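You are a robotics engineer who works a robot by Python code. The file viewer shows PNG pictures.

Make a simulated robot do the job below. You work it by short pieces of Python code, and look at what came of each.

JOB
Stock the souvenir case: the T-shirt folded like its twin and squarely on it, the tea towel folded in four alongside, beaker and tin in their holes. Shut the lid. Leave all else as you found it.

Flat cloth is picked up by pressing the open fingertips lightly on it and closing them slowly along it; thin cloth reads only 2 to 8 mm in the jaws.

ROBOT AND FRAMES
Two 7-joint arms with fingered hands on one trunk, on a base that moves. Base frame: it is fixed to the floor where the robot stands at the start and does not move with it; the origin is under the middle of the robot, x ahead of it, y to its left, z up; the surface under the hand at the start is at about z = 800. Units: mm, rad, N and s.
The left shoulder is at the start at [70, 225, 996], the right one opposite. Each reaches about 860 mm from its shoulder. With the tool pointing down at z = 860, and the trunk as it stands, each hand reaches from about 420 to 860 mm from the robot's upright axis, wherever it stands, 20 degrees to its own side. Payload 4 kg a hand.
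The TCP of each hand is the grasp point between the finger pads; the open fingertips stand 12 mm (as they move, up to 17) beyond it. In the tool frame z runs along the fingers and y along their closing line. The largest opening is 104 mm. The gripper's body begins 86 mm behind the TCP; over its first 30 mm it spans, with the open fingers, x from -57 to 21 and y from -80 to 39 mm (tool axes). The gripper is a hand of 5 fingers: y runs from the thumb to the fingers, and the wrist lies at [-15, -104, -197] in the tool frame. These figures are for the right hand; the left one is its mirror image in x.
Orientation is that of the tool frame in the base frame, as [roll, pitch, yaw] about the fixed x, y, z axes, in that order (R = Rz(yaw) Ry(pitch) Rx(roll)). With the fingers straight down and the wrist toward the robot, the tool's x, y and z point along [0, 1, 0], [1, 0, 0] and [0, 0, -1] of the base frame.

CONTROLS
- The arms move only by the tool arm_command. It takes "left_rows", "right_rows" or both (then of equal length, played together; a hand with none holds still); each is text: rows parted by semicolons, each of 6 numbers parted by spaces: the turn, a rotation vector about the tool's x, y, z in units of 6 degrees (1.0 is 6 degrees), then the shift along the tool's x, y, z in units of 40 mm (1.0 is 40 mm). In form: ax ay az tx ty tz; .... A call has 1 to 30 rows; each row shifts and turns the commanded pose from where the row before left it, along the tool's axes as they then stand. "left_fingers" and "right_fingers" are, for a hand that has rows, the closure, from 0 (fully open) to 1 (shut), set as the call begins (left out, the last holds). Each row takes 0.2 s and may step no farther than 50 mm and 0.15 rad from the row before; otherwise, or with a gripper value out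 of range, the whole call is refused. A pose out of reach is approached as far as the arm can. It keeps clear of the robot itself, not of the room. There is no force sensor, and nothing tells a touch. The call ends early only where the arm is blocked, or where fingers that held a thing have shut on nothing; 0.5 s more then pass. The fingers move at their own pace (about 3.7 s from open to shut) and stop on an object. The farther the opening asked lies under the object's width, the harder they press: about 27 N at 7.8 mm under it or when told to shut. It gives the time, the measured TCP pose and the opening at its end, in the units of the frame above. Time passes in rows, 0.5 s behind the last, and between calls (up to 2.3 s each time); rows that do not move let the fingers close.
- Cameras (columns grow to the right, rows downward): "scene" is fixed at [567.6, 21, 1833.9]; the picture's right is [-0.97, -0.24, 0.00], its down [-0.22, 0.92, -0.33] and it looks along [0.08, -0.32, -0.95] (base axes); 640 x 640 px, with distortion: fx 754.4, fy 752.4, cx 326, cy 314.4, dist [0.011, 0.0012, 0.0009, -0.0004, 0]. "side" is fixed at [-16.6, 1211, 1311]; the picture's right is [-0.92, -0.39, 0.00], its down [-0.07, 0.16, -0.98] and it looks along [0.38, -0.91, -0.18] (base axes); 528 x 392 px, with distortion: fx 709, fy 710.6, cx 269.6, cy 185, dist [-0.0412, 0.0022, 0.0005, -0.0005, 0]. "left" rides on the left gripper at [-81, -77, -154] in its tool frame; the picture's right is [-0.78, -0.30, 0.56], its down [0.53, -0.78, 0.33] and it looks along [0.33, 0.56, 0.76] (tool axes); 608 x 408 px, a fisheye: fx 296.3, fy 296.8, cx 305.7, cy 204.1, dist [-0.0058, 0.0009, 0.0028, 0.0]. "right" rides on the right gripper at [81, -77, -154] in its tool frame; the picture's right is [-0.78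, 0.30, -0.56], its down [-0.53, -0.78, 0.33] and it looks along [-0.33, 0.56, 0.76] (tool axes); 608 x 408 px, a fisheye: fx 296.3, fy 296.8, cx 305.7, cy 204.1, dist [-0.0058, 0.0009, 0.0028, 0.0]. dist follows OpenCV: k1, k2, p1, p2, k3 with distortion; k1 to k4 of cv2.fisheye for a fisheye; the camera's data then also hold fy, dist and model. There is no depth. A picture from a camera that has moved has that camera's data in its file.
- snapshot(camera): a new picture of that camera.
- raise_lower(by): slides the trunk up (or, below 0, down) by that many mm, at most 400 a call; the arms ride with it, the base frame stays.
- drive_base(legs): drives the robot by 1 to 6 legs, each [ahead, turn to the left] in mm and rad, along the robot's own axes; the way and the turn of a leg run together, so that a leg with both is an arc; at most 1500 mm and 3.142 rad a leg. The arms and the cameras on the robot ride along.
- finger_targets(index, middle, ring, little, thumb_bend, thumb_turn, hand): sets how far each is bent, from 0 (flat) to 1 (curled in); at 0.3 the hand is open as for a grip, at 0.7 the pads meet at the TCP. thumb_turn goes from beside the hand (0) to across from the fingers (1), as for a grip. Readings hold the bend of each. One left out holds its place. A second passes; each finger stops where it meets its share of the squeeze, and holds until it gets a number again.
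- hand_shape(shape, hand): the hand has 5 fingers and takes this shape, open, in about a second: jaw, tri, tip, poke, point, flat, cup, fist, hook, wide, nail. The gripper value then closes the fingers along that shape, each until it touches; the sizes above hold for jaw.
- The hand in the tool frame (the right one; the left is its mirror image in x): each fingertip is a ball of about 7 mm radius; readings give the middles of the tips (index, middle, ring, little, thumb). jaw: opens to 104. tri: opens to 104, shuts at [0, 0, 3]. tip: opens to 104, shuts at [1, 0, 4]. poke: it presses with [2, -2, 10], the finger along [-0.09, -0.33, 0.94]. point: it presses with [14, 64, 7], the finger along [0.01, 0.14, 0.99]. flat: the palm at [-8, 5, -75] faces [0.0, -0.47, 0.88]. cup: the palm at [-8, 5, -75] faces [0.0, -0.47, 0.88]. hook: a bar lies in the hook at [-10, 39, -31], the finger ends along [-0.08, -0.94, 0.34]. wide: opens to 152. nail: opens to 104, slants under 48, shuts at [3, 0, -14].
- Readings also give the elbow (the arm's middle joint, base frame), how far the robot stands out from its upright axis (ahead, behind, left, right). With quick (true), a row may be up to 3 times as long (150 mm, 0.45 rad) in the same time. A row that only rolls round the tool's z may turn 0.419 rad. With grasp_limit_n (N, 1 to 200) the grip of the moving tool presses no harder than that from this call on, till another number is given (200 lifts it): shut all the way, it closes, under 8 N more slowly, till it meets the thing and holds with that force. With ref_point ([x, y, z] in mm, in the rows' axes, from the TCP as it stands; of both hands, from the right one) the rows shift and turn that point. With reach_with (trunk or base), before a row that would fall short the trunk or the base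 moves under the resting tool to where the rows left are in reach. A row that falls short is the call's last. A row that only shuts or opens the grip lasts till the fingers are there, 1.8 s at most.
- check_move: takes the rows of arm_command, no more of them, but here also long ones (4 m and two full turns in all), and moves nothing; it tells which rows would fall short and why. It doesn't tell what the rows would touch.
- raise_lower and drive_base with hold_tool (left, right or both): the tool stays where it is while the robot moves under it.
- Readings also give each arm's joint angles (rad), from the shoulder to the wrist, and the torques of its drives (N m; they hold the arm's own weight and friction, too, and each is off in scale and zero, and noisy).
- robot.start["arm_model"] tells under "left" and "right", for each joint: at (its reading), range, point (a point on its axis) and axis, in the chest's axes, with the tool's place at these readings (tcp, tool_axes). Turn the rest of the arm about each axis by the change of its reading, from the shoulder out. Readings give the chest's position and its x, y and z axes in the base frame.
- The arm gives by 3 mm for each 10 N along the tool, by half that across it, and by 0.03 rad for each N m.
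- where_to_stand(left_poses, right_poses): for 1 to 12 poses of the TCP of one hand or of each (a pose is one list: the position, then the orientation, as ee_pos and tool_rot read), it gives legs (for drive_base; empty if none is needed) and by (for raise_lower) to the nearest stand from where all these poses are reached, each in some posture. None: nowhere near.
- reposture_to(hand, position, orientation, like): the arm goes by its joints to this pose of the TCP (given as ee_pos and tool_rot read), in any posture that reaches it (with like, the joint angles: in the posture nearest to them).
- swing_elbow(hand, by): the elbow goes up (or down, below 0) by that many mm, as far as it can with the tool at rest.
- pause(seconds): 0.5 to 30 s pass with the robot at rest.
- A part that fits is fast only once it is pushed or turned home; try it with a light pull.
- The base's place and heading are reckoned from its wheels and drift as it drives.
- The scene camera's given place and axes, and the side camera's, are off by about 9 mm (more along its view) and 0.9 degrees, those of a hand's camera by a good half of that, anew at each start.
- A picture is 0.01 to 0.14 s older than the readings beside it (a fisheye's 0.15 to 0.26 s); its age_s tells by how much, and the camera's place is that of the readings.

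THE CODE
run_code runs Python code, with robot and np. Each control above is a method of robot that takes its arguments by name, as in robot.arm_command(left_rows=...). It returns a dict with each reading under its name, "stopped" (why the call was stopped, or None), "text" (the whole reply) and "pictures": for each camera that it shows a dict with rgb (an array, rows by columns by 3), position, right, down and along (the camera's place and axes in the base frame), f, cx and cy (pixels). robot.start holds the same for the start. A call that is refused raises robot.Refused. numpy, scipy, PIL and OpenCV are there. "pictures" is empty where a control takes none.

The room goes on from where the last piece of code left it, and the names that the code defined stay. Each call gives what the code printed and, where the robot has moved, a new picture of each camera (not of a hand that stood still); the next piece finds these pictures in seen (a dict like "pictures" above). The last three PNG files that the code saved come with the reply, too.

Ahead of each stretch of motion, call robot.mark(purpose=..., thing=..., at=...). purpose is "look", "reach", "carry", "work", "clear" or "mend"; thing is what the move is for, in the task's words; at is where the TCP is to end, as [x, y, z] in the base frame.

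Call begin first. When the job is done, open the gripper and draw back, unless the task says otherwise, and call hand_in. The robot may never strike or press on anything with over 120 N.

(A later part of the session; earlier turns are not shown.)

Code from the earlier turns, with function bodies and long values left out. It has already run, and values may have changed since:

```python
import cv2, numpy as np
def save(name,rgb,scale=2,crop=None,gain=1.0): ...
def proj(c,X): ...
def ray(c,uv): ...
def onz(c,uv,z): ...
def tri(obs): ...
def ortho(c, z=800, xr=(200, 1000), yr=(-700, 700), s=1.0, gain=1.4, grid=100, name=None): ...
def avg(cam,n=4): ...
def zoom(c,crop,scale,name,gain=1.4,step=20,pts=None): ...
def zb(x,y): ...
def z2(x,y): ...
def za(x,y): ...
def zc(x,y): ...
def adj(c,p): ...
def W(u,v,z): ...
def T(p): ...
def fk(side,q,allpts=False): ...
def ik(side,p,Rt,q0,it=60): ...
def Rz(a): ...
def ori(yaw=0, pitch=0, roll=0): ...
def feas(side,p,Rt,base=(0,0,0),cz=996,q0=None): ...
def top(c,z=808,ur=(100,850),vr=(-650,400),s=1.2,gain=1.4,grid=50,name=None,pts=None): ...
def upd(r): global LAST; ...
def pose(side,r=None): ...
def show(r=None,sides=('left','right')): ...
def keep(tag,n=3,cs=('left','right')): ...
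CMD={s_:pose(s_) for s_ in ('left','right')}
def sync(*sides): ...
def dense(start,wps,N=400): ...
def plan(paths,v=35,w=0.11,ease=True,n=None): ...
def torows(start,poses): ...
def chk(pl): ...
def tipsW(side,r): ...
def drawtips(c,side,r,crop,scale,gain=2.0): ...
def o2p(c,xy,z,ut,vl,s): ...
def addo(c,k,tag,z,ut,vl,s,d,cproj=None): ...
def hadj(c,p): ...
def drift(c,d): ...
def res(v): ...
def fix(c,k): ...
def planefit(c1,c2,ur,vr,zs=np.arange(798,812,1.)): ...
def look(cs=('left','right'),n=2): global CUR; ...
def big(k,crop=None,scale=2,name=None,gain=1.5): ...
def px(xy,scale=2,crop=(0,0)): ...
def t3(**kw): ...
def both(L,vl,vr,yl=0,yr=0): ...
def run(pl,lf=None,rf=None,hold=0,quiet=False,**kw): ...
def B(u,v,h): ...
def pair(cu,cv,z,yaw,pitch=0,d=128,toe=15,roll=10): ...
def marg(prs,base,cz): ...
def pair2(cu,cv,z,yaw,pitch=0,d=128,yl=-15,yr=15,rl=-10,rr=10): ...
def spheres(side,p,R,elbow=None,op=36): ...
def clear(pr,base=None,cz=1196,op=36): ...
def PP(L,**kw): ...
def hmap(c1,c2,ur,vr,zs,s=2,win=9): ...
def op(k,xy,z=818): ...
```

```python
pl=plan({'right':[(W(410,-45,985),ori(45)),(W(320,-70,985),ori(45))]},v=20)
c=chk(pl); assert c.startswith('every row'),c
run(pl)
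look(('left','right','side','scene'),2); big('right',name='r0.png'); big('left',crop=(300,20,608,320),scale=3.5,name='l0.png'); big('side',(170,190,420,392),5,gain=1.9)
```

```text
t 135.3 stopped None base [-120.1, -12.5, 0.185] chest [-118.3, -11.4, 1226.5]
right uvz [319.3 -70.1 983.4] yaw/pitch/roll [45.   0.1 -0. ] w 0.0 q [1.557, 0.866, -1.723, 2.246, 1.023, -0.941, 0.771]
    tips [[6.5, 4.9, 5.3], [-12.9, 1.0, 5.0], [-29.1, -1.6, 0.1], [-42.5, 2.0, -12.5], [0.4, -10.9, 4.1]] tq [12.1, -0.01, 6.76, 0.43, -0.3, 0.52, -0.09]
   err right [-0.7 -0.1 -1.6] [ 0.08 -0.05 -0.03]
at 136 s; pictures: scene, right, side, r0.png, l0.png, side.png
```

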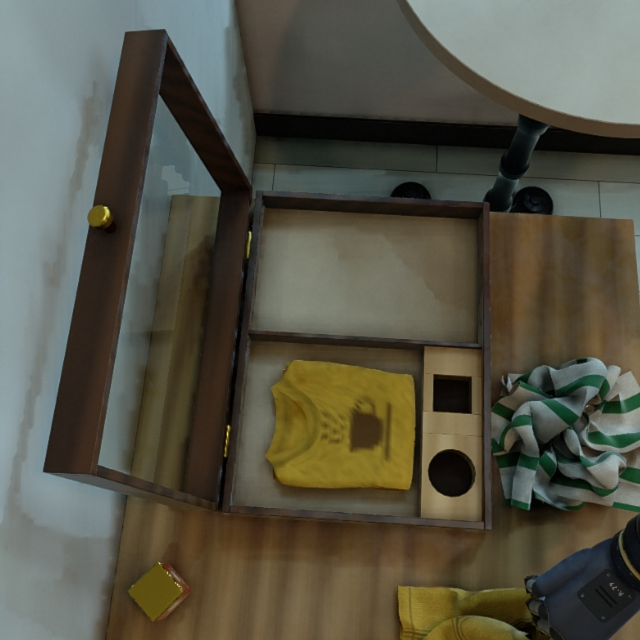

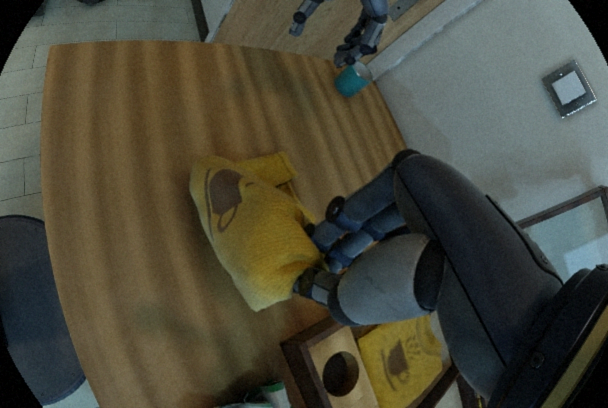

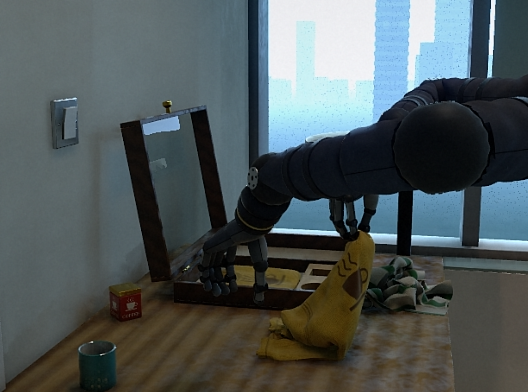

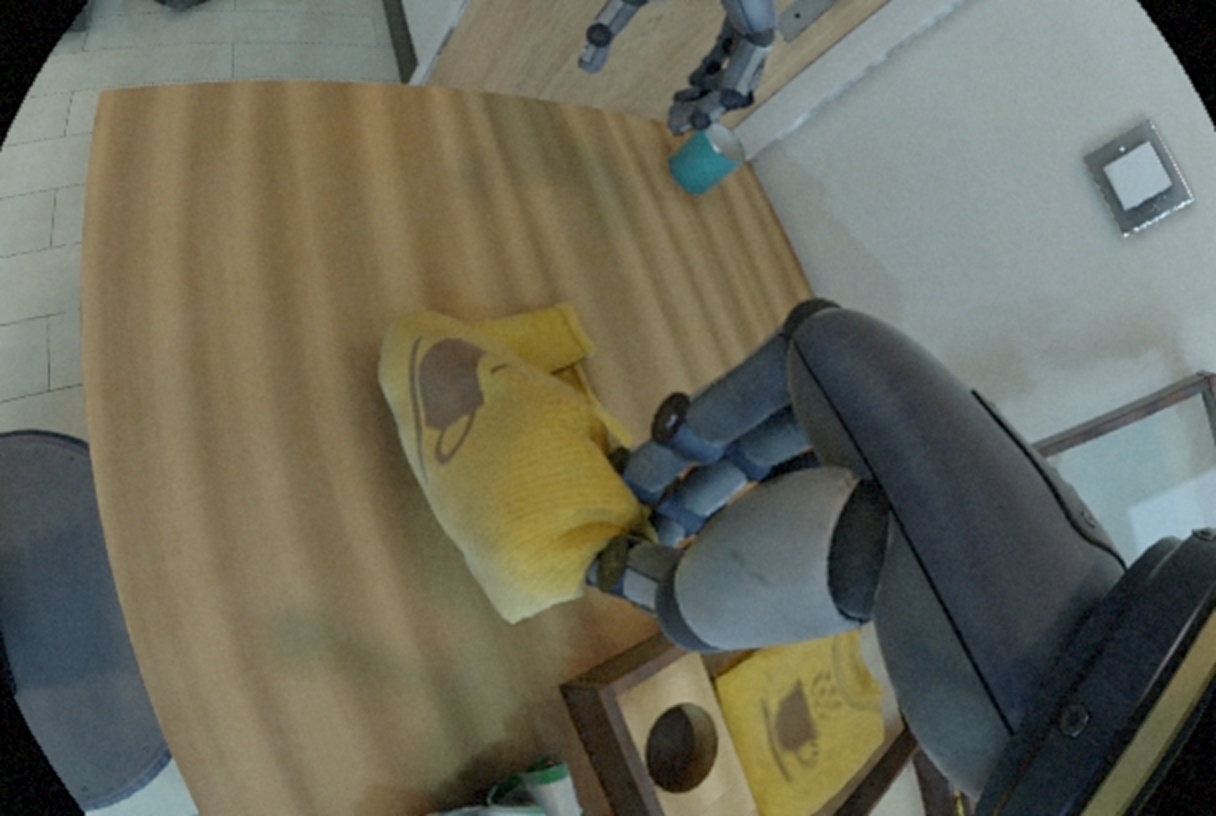

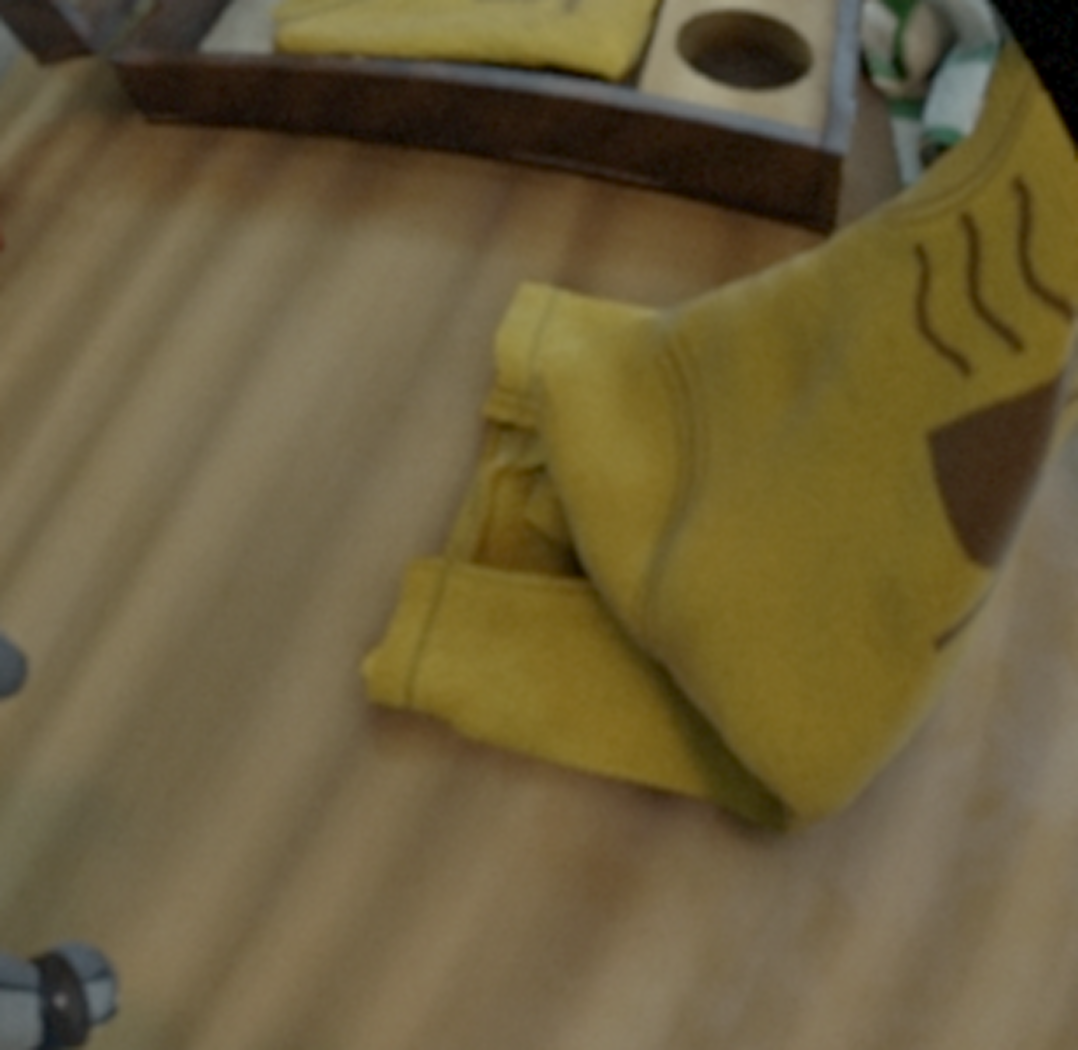

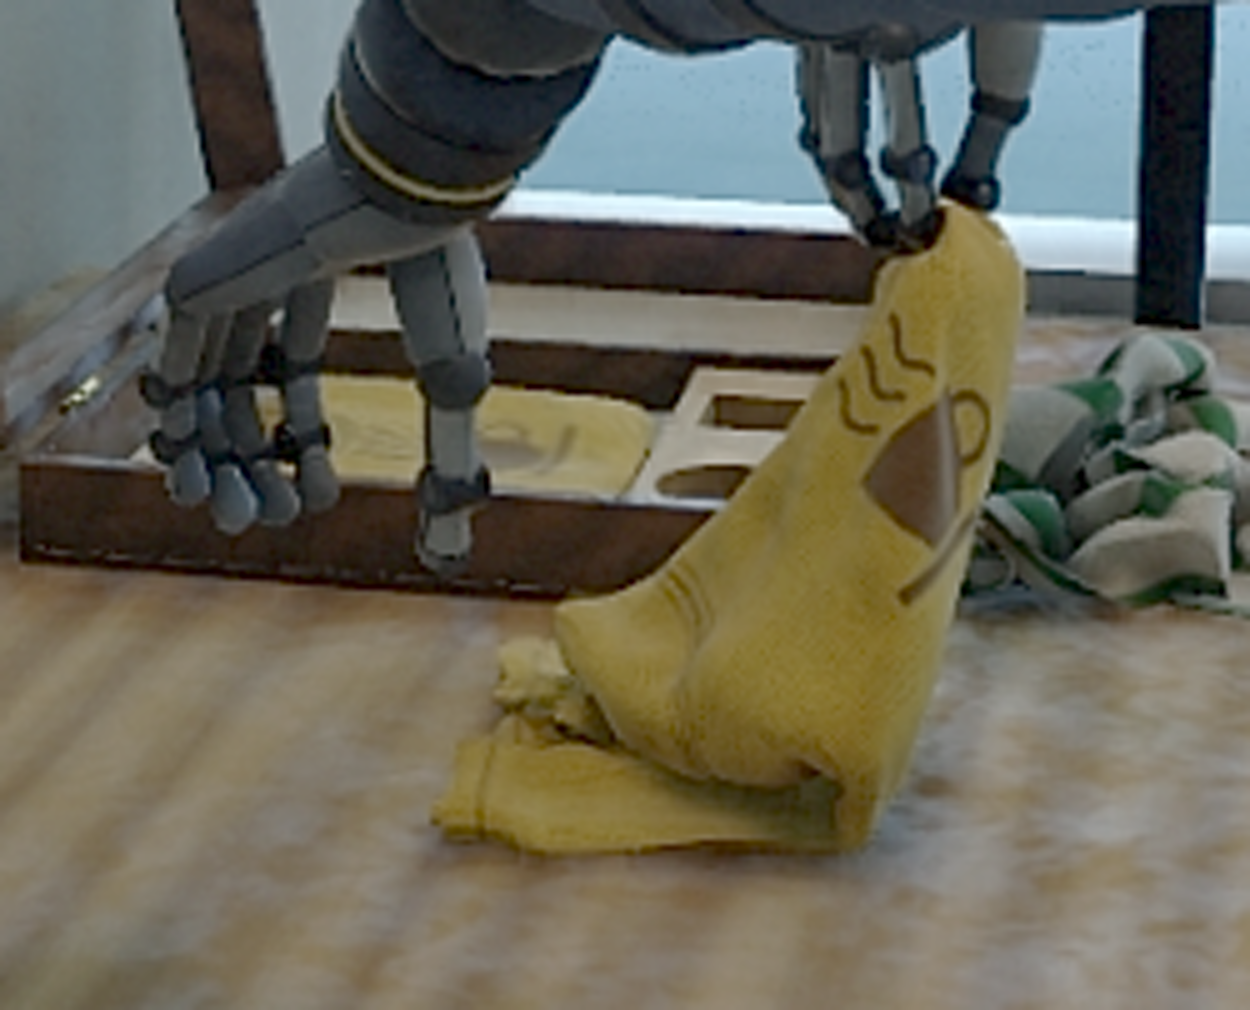

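```python
top(CUR['scene'],810,(280,560),(-120,160),3.2,grid=20,name='a.png')
top(CUR['left'],810,(280,560),(-120,160),3.2,grid=20,name='b.png')
for yaw in (-90,-70,-50):
    print(yaw,feas('left',W(455,-25,815),ori(yaw),B(-120,11,0),1225,LAST['left_joint angles'])[1:3], clear({'left':(W(455,-25,815),ori(yaw)),'right':CMD['right']},B(-120,11,0),1225))
```

```text
-90 (np.float64(3.80577500032638e-13), np.float64(0.602146587187993)) (59, 0, 15)
-70 (np.float64(2.292048920382758e-13), np.float64(0.6884633040670887)) (27, 0, 12)
-50 (np.float64(1.0942363362000232e-12), np.float64(0.7135321143859115)) (-10, 0, 12)
at 136 s; pictures: a.png, b.png
```

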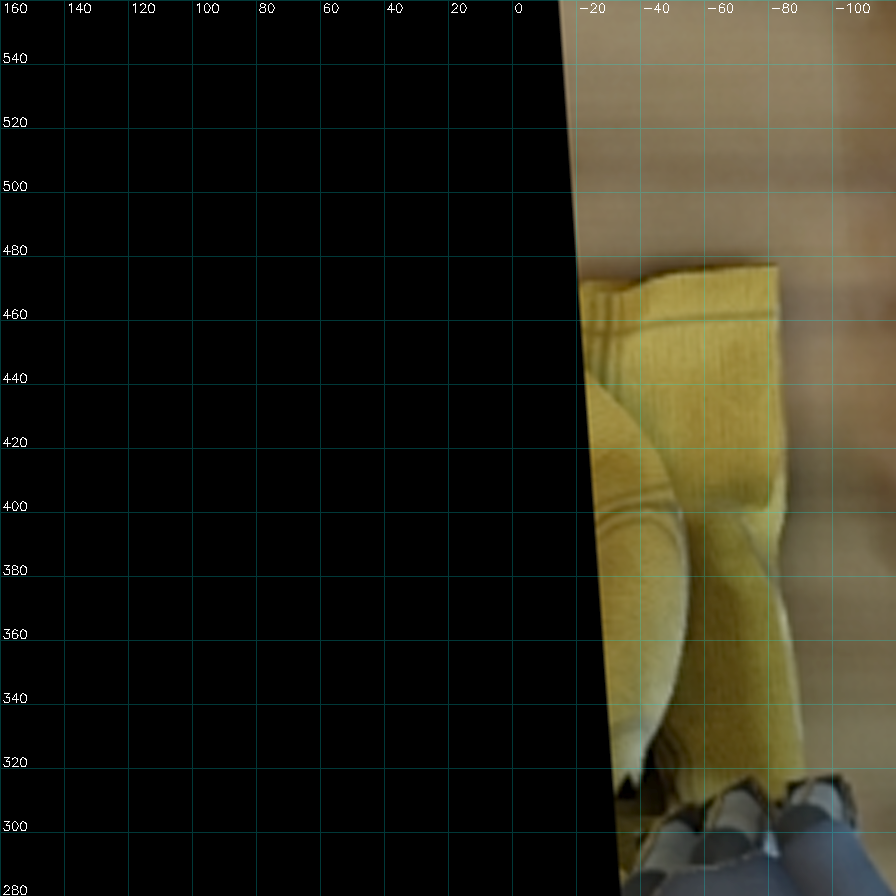

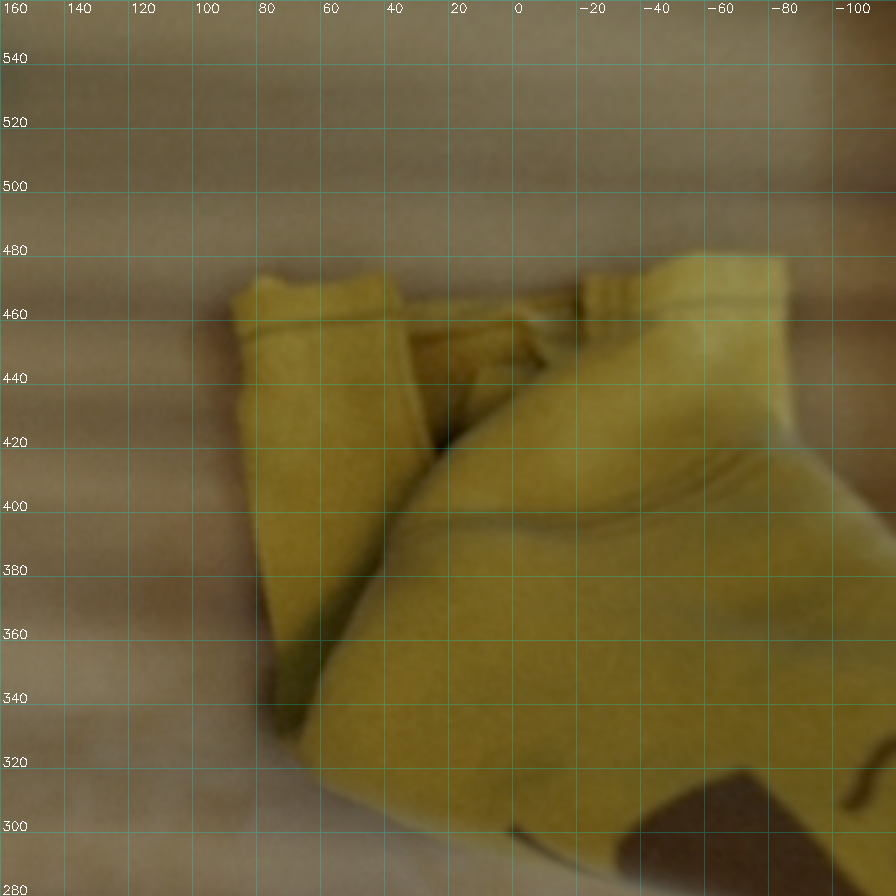

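```python
robot.mark(purpose='mend',thing='T-shirt, opening the side folds',at=list(W(453,-66,812)))
pl=plan({'left':[(W(490,40,925),ori(-75)),(W(462,-62,860),ori(-90)),(W(453,-66,812),ori(-90))],'right':[(W(305,-78,975),ori(45)),(W(300,-80,970),ori(45)),(W(299,-80,969),ori(45))]},v=28)
c=chk(pl); assert c.startswith('every row'),c
print([clear({s_:pl[s_][i] for s_ in pl})[0] for i in range(0,len(pl['left']),2)])
run(pl,lf=0.55)
look(('left','scene'),2); big('left',name='l0.png')
top(CUR['left'],808,(330,560),(-140,120),3.2,grid=20,name='b.png',pts=[T(t) for t in tipsW('left',LAST)])
```

```text
[168, 158, 145, 129, 105, 65, 42, 35]
t 139.4 stopped None base [-120.1, -12.5, 0.185] chest [-118.8, -11.5, 1226.1]
left uvz [454.3 -67.3 814.5] yaw/pitch/roll [-89.9   0.2   0.4] w 47.2 q [1.206, 0.099, -1.635, 0.906, 1.897, -0.831, -1.005]
    tips [[-6.3, 29.7, 4.8], [11.3, 31.5, 4.2], [27.7, 31.1, -0.2], [43.1, 32.8, -11.5], [-0.1, -30.7, 2.4]] tq [17.36, -1.16, 2.79, 1.4, 0.22, 0.24, 0.2]
right uvz [298.4 -79.9 968.4] yaw/pitch/roll [45.   0.1 -0.1] w 0.0 q [1.513, 0.915, -1.74, 2.313, 0.944, -0.941, 0.805]
    tips [[6.5, 4.9, 5.3], [-12.9, 1.0, 5.0], [-29.1, -1.6, 0.1], [-42.5, 2.0, -12.5], [0.4, -10.9, 4.1]] tq [11.52, 0.18, 6.51, 0.9, -0.4, 0.54, -0.03]
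   err left [ 1.3 -1.3  2.5] [-0.13 -0.43  0.1 ]
   err right [-0.6  0.1 -0.6] [ 0.01 -0.15 -0.03]
at 139 s; pictures: scene, right, left, side, l0.png, b.png
```

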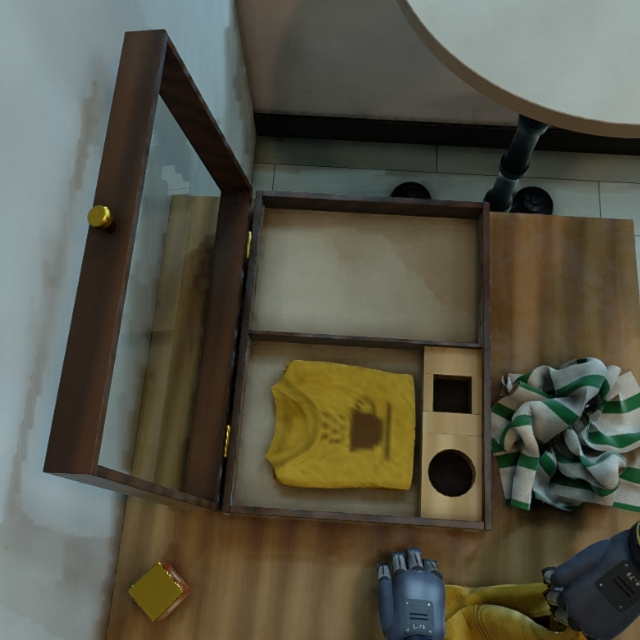

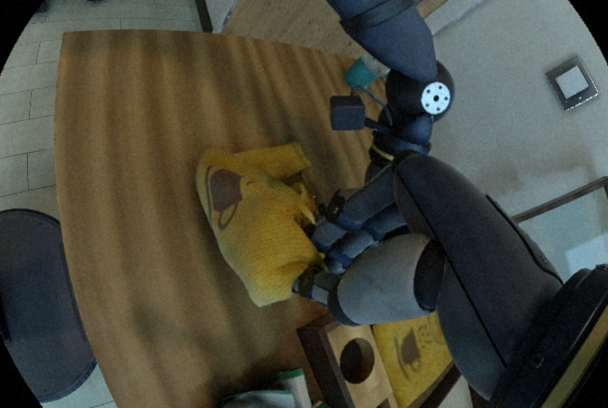

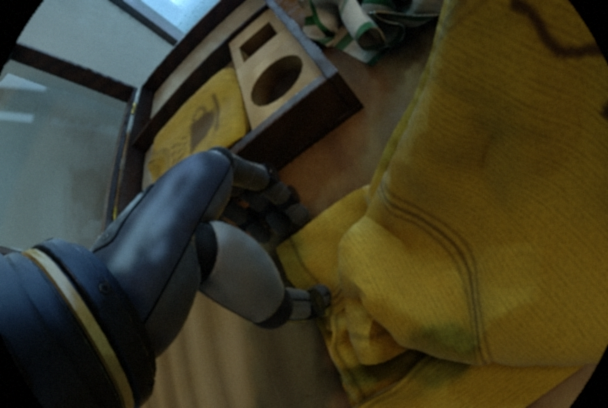

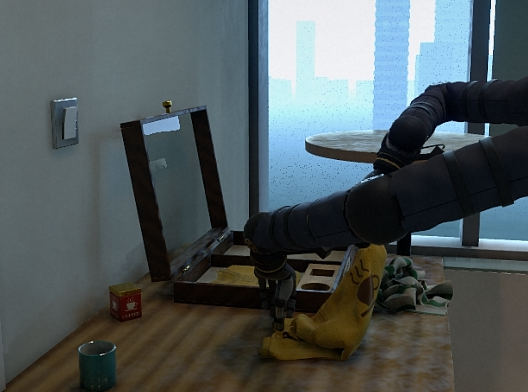

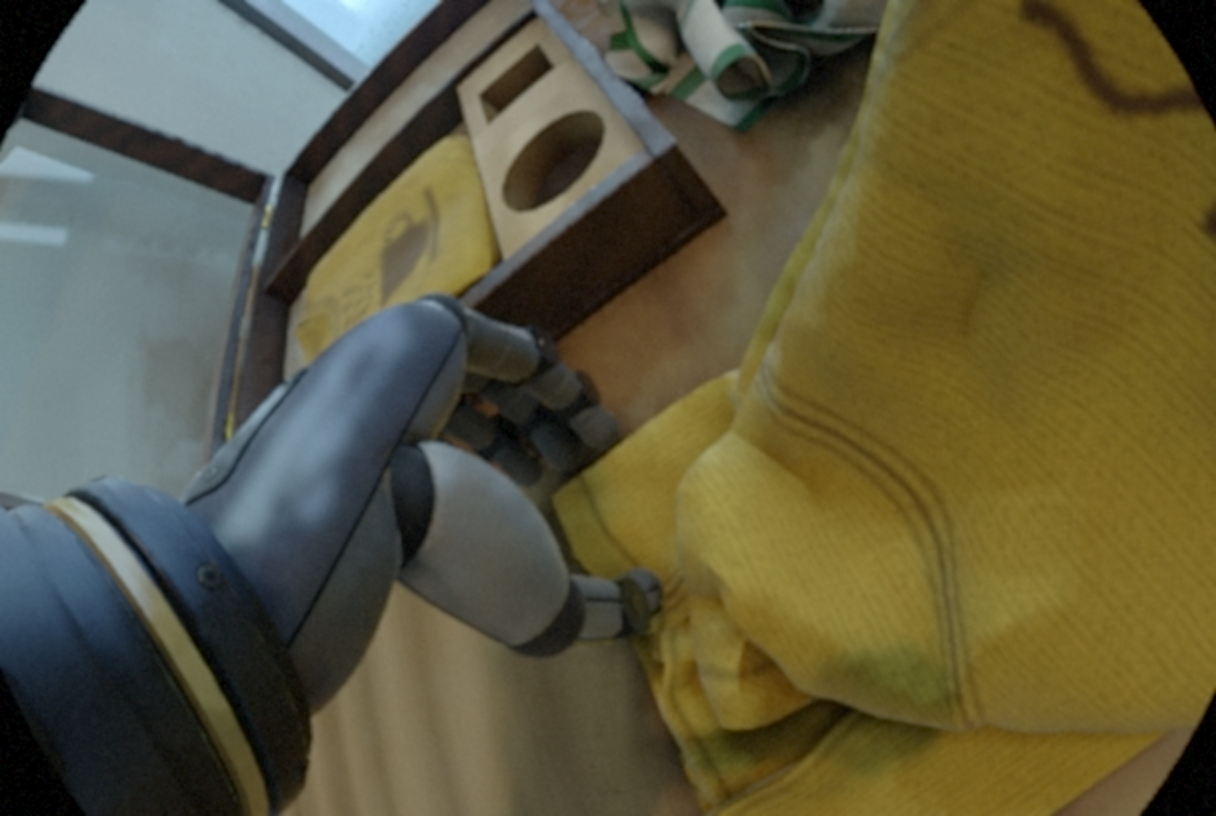

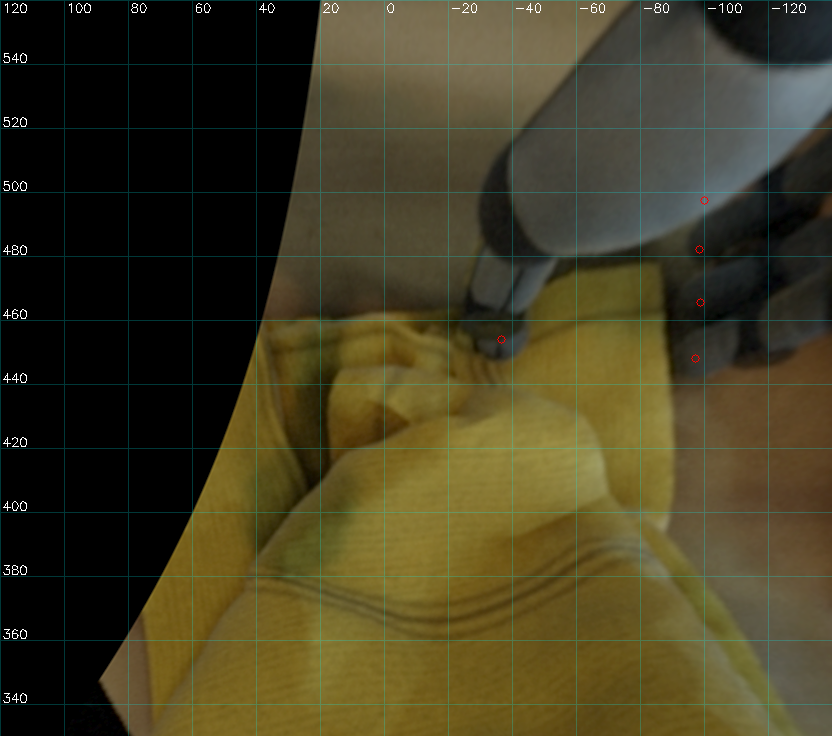

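```python
show()
print({k:(np.round(T(v[0]),1)) for k,v in CMD.items()})
```

```text
t 139.4 stopped None base [-120.1, -12.5, 0.185] chest [-118.8, -11.5, 1226.1]
left uvz [454.3 -67.3 814.5] yaw/pitch/roll [-89.9   0.2   0.4] w 47.2 q [1.206, 0.099, -1.635, 0.906, 1.897, -0.831, -1.005]
    tips [[-6.3, 29.7, 4.8], [11.3, 31.5, 4.2], [27.7, 31.1, -0.2], [43.1, 32.8, -11.5], [-0.1, -30.7, 2.4]] tq [17.36, -1.16, 2.79, 1.4, 0.22, 0.24, 0.2]
right uvz [298.4 -79.9 968.4] yaw/pitch/roll [45.   0.1 -0.1] w 0.0 q [1.513, 0.915, -1.74, 2.313, 0.944, -0.941, 0.805]
    tips [[6.5, 4.9, 5.3], [-12.9, 1.0, 5.0], [-29.1, -1.6, 0.1], [-42.5, 2.0, -12.5], [0.4, -10.9, 4.1]] tq [11.52, 0.18, 6.51, 0.9, -0.4, 0.54, -0.03]
{'left': array([453., -66., 812.]), 'right': array([299., -80., 969.])}
at 139 s; pictures: none, as the robot has not moved
```

```python
look(('left','right','side','scene'),2)
big('left',scale=2,name='l.png'); big('side',scale=2,name='s.png'); big('right',scale=2,name='r.png')
```

```text
at 139 s; pictures: l.png, s.png, r.png
```

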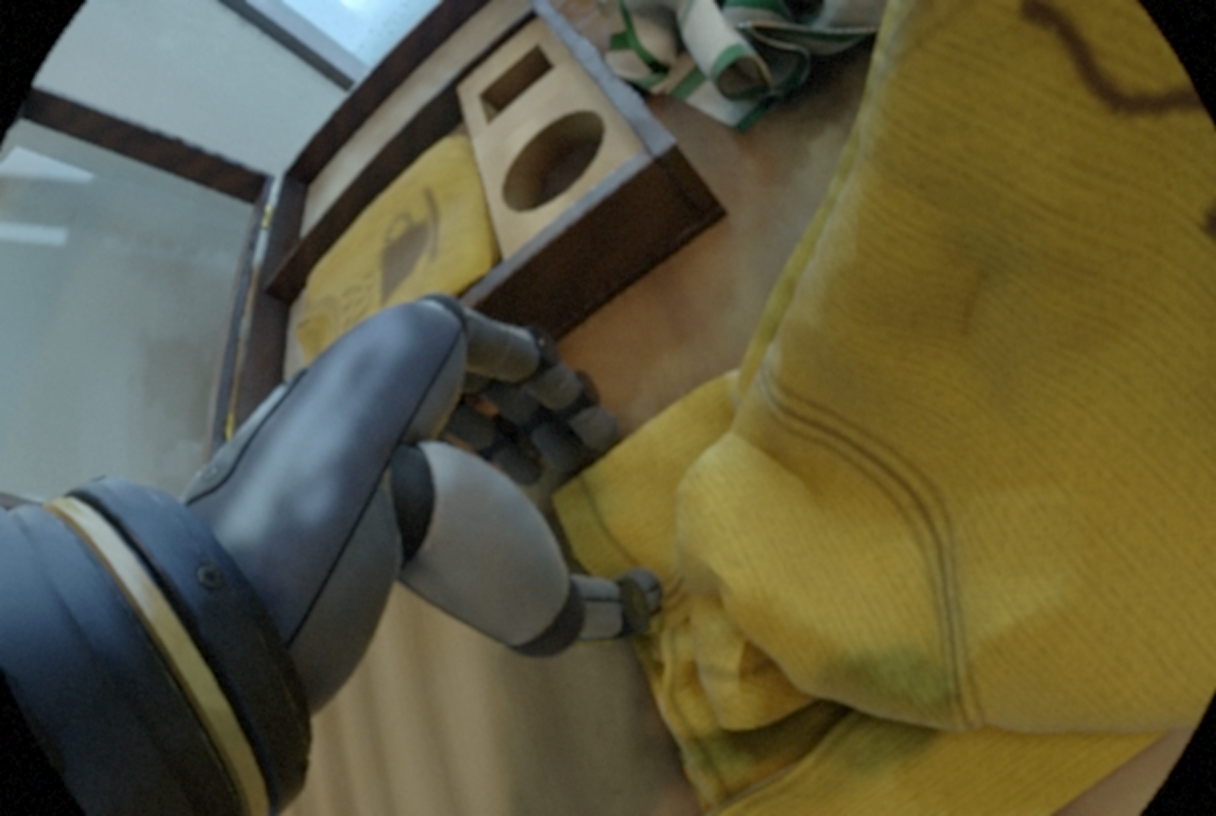

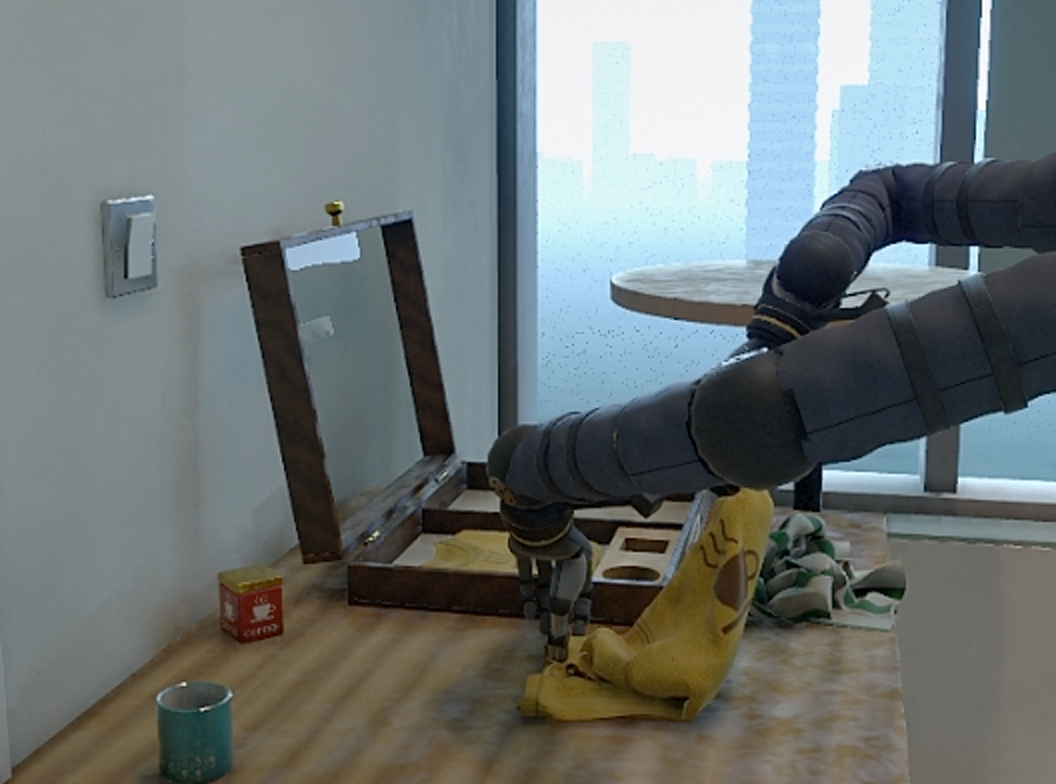

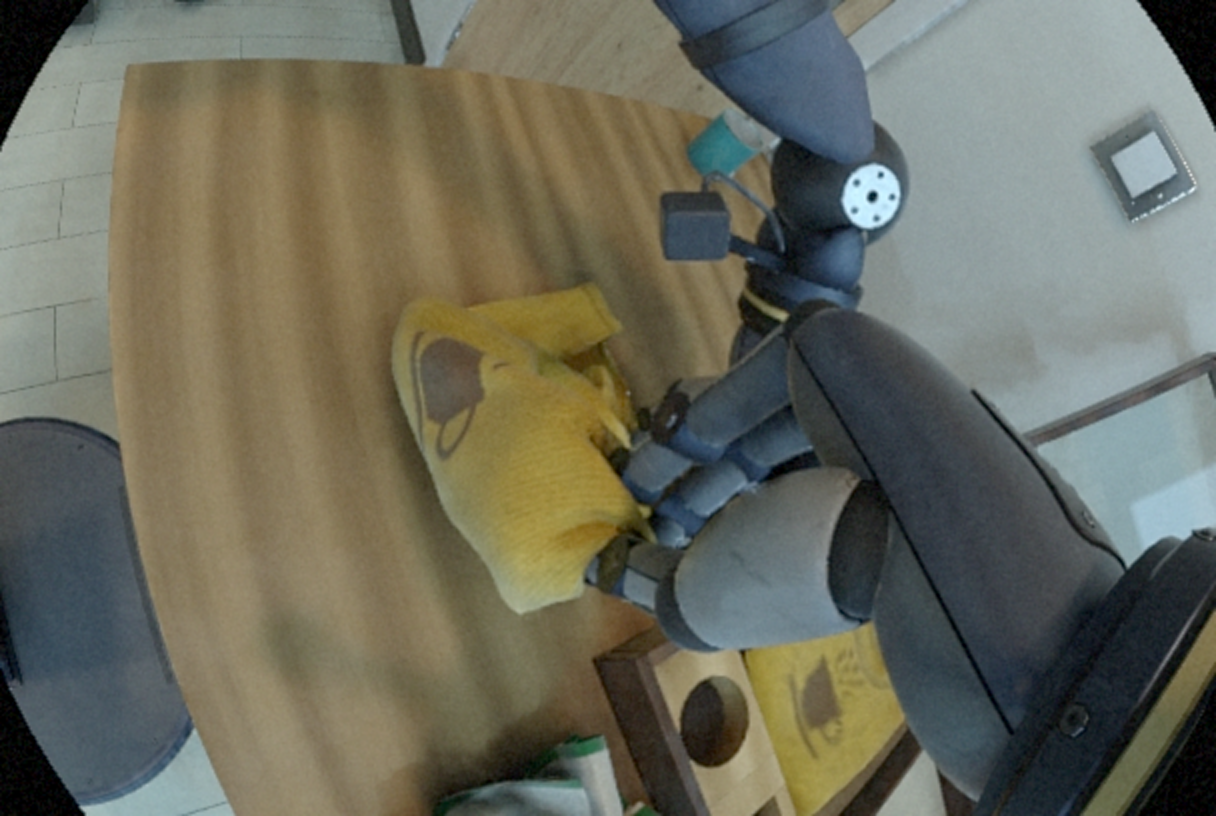

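```python
robot.mark(purpose='mend',thing='T-shirt hem corner',at=list(map(float,W(453,-66,812))))
r=run({'left':[CMD['left']]*10},lf=1.0,hold=2)
look(('left','right','side'),2)
big('left',scale=2,name='l.png'); big('side',scale=2,name='s.png'); big('right',scale=2,name='r.png')
```

```text
t 144.1 stopped None base [-120.1, -12.5, 0.185] chest [-118.9, -11.3, 1226.0]
left uvz [455.2 -66.6 814.8] yaw/pitch/roll [-89.8   0.3   0.4] w 0.0 q [1.206, 0.099, -1.634, 0.904, 1.897, -0.831, -1.007]
    tips [[-7.1, 2.7, 3.7], [8.7, 3.9, 4.0], [26.6, 0.0, -0.2], [42.9, 1.8, -12.0], [0.0, -12.0, 3.6]] tq [15.7, -1.45, 3.37, 0.71, 0.24, 0.32, 0.13]
   err left [ 2.2 -0.6  2.8] [-0.24 -0.45  0.21]
at 144 s; pictures: scene, left, side, l.png, s.png, r.png
```

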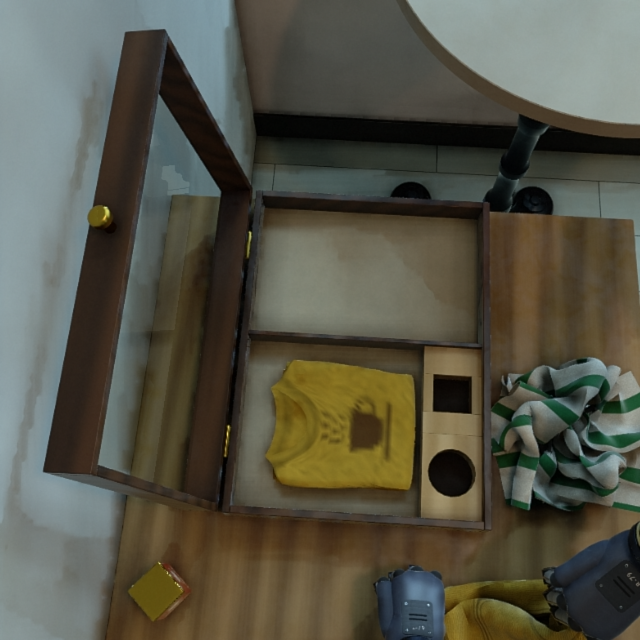

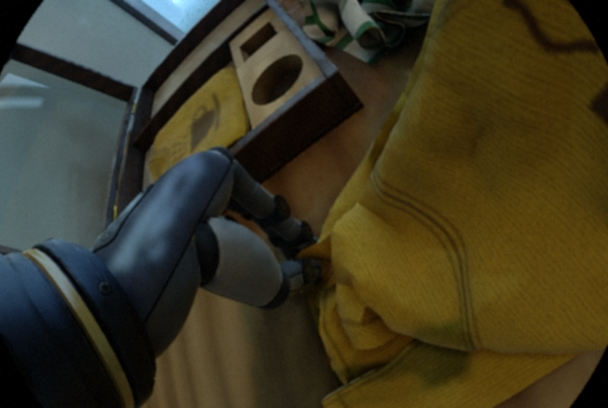

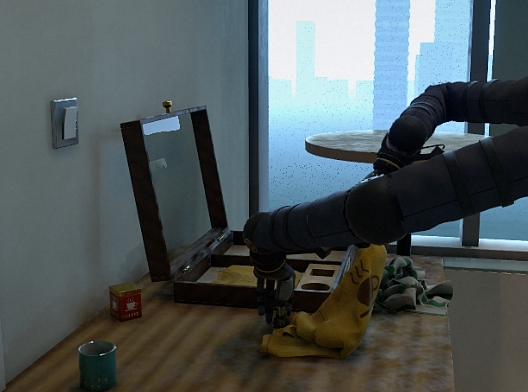

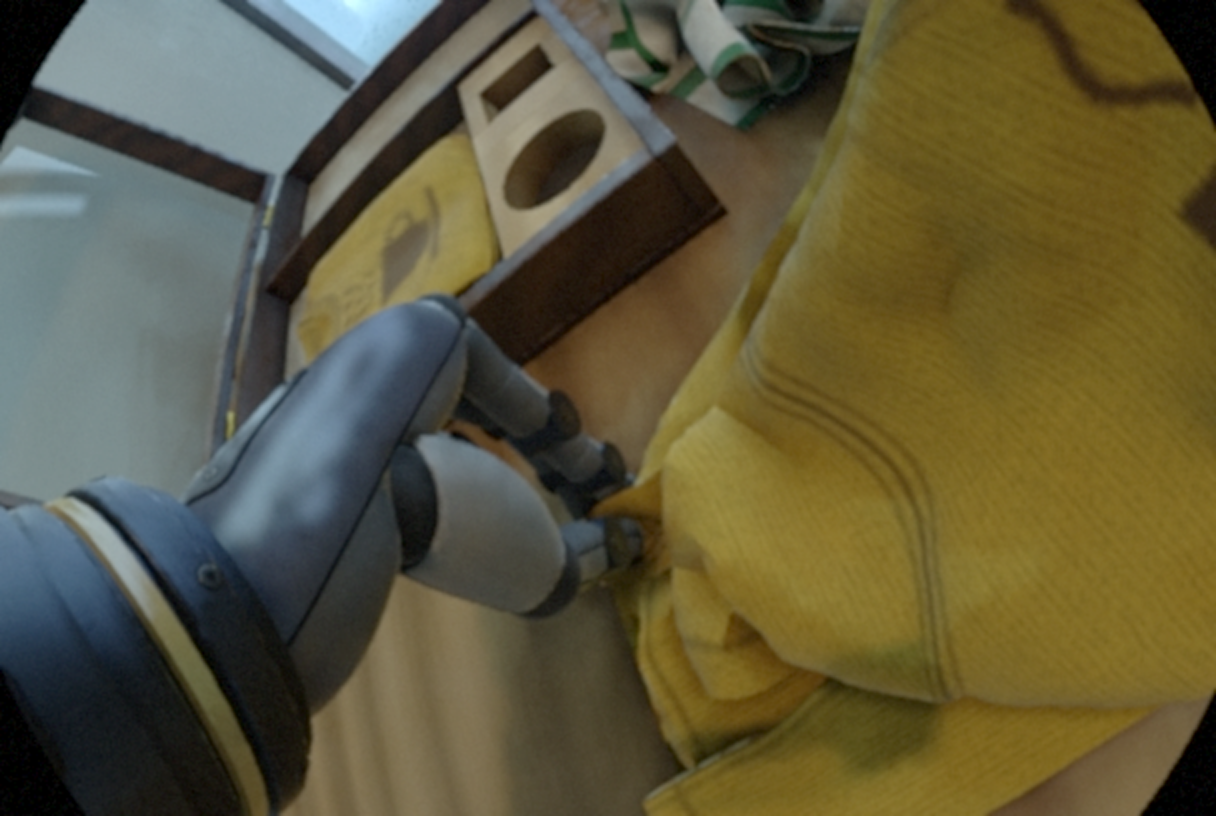

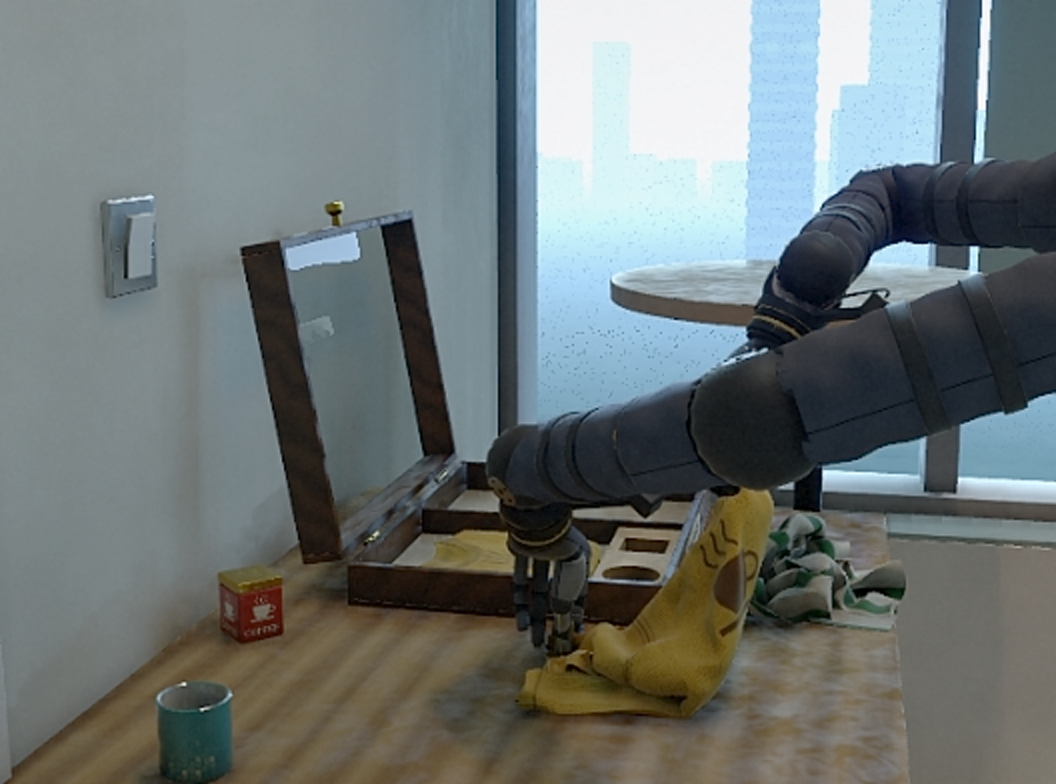

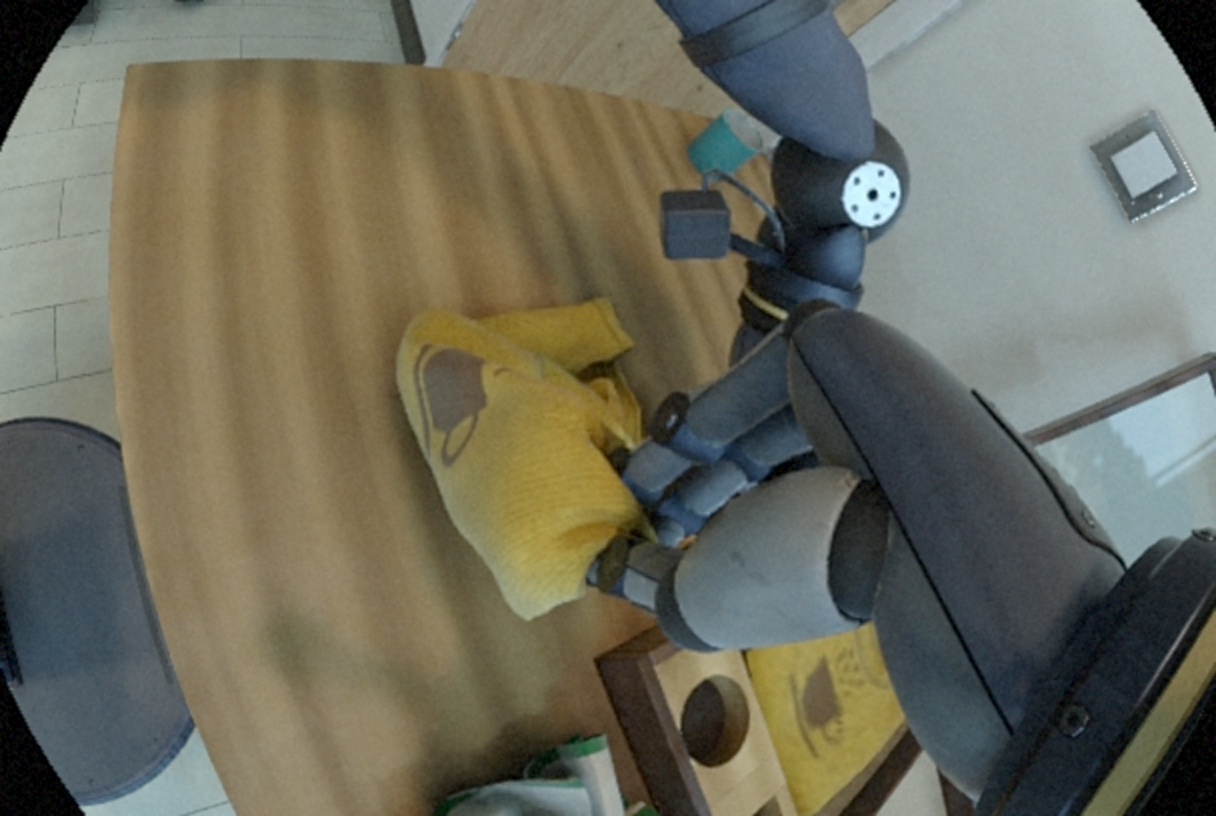

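```python
P={'left':[(W(453,-45,880),ori(-80,0)),(W(500,100,1020),ori(-38,10)),(W(600,232,1150),ori(0,22))],
   'right':[(W(308,-85,1000),ori(40,0)),(W(430,-103,1075),ori(10,10)),(W(600,-103,1150),ori(-15,22))]}
pl=plan(P,v=38,w=0.11)
print(len(pl['left']),chk(pl))
prs=[{s:pl[s][i] for s in pl} for i in range(0,len(pl['left']),2)]
base=B(-120,11,0)
print(base, marg(prs,base,1226).round(2))
print([clear(p,base,1226) for p in prs])
print([round(float(np.linalg.norm(p['left'][0]-p['right'][0]))) for p in prs])
```

```text
18 every row is in reach
left fingertips at the last pose, as now bent (base frame): [[552.0, 331.0, 1147.0], [551.0, 347.0, 1148.0], [542.0, 364.0, 1150.0], [537.0, 379.0, 1162.0], [538.0, 336.0, 1143.0]]
right fingertips at the last pose, as now bent (base frame): [[615.0, 15.0, 1147.0], [610.0, -5.0, 1145.0], [605.0, -19.0, 1149.0], [602.0, -34.0, 1161.0], [600.0, 9.0, 1142.0]]
(np.float64(-119.99517968808817), np.float64(-11.052459075854195), 10.5) [0.53 0.2  0.67 0.19 0.81 0.2  0.94 0.26 0.86 0.35 0.8  0.46 0.79 0.6
 0.84 0.63 0.89 0.63]
[(33, 0, 15), (35, 0, 10), (57, 0, 10), (89, 7, 15), (111, 0, 0), (103, 0, 0), (96, 0, 0), (91, 0, 0), (90, 0, 0)]
[214, 191, 180, 184, 203, 232, 264, 297, 328]
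at 144 s; pictures: scene, side
```

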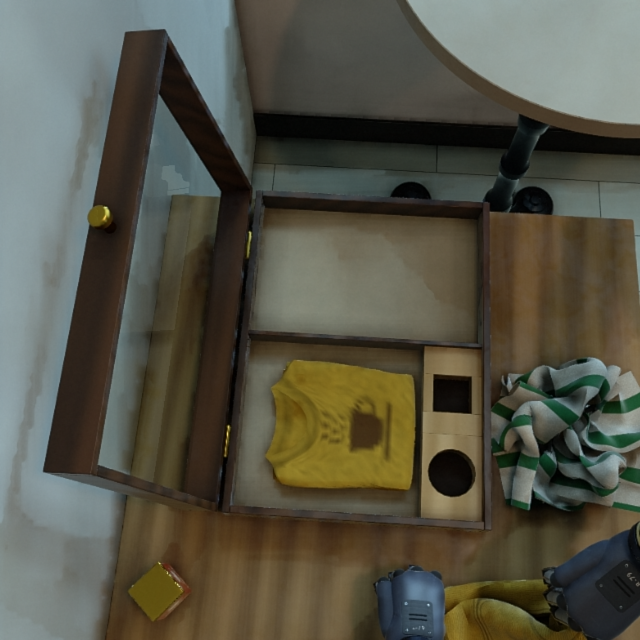

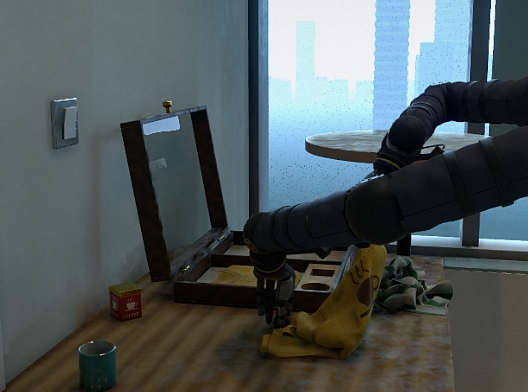

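```python
robot.mark(purpose='mend',thing='T-shirt: hang it by one side edge to spread it again',at=list(map(float,W(600,212,1150))))
P={'left':[(W(453,-45,880),ori(-80,0)),(W(500,95,1020),ori(-38,10)),(W(600,212,1150),ori(0,22))],
   'right':[(W(308,-85,1000),ori(40,0)),(W(430,-98,1075),ori(10,10)),(W(600,-98,1150),ori(-15,22))]}
pl=plan(P,v=34,w=0.10)
r=run(pl)
look(('left','right','side','scene'),2)
big('left',scale=2,name='l.png'); big('side',scale=2,name='s.png'); big('right',scale=2,name='r.png')
```

```text
t 148.5 stopped None base [-120.1, -12.5, 0.185] chest [-117.9, -11.2, 1226.3]
left uvz [ 600.2  212.1 1150. ] yaw/pitch/roll [-0.  22.  -0.1] w 0.0 q [1.791, 0.735, -1.686, 1.566, 0.866, -0.97, 1.098]
    tips [[-6.6, 3.4, 4.3], [10.5, 2.8, 4.7], [26.6, 0.0, -0.2], [42.9, 1.8, -12.0], [2.1, -8.5, 2.9]] tq [17.72, -0.22, 6.38, -1.9, -0.98, 0.05, 0.07]
right uvz [ 599.4  -96.7 1149.4] yaw/pitch/roll [-14.9  21.9   0.1] w 0.0 q [1.731, 0.403, -1.6, 1.452, 0.71, -1.374, 1.391]
    tips [[6.5, 4.9, 5.3], [-12.9, 1.0, 5.0], [-29.1, -1.6, 0.1], [-42.5, 2.0, -12.5], [-0.7, -9.9, 2.6]] tq [18.63, 1.36, 6.89, -1.09, -1.21, -0.15, -0.05]
   err left [0.2 0.1 0. ] [-0.12  0.   -0.06]
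   err right [-0.6  1.3 -0.6] [0.12 0.07 0.16]
at 150 s; pictures: scene, right, left, side, l.png, s.png, r.png
```

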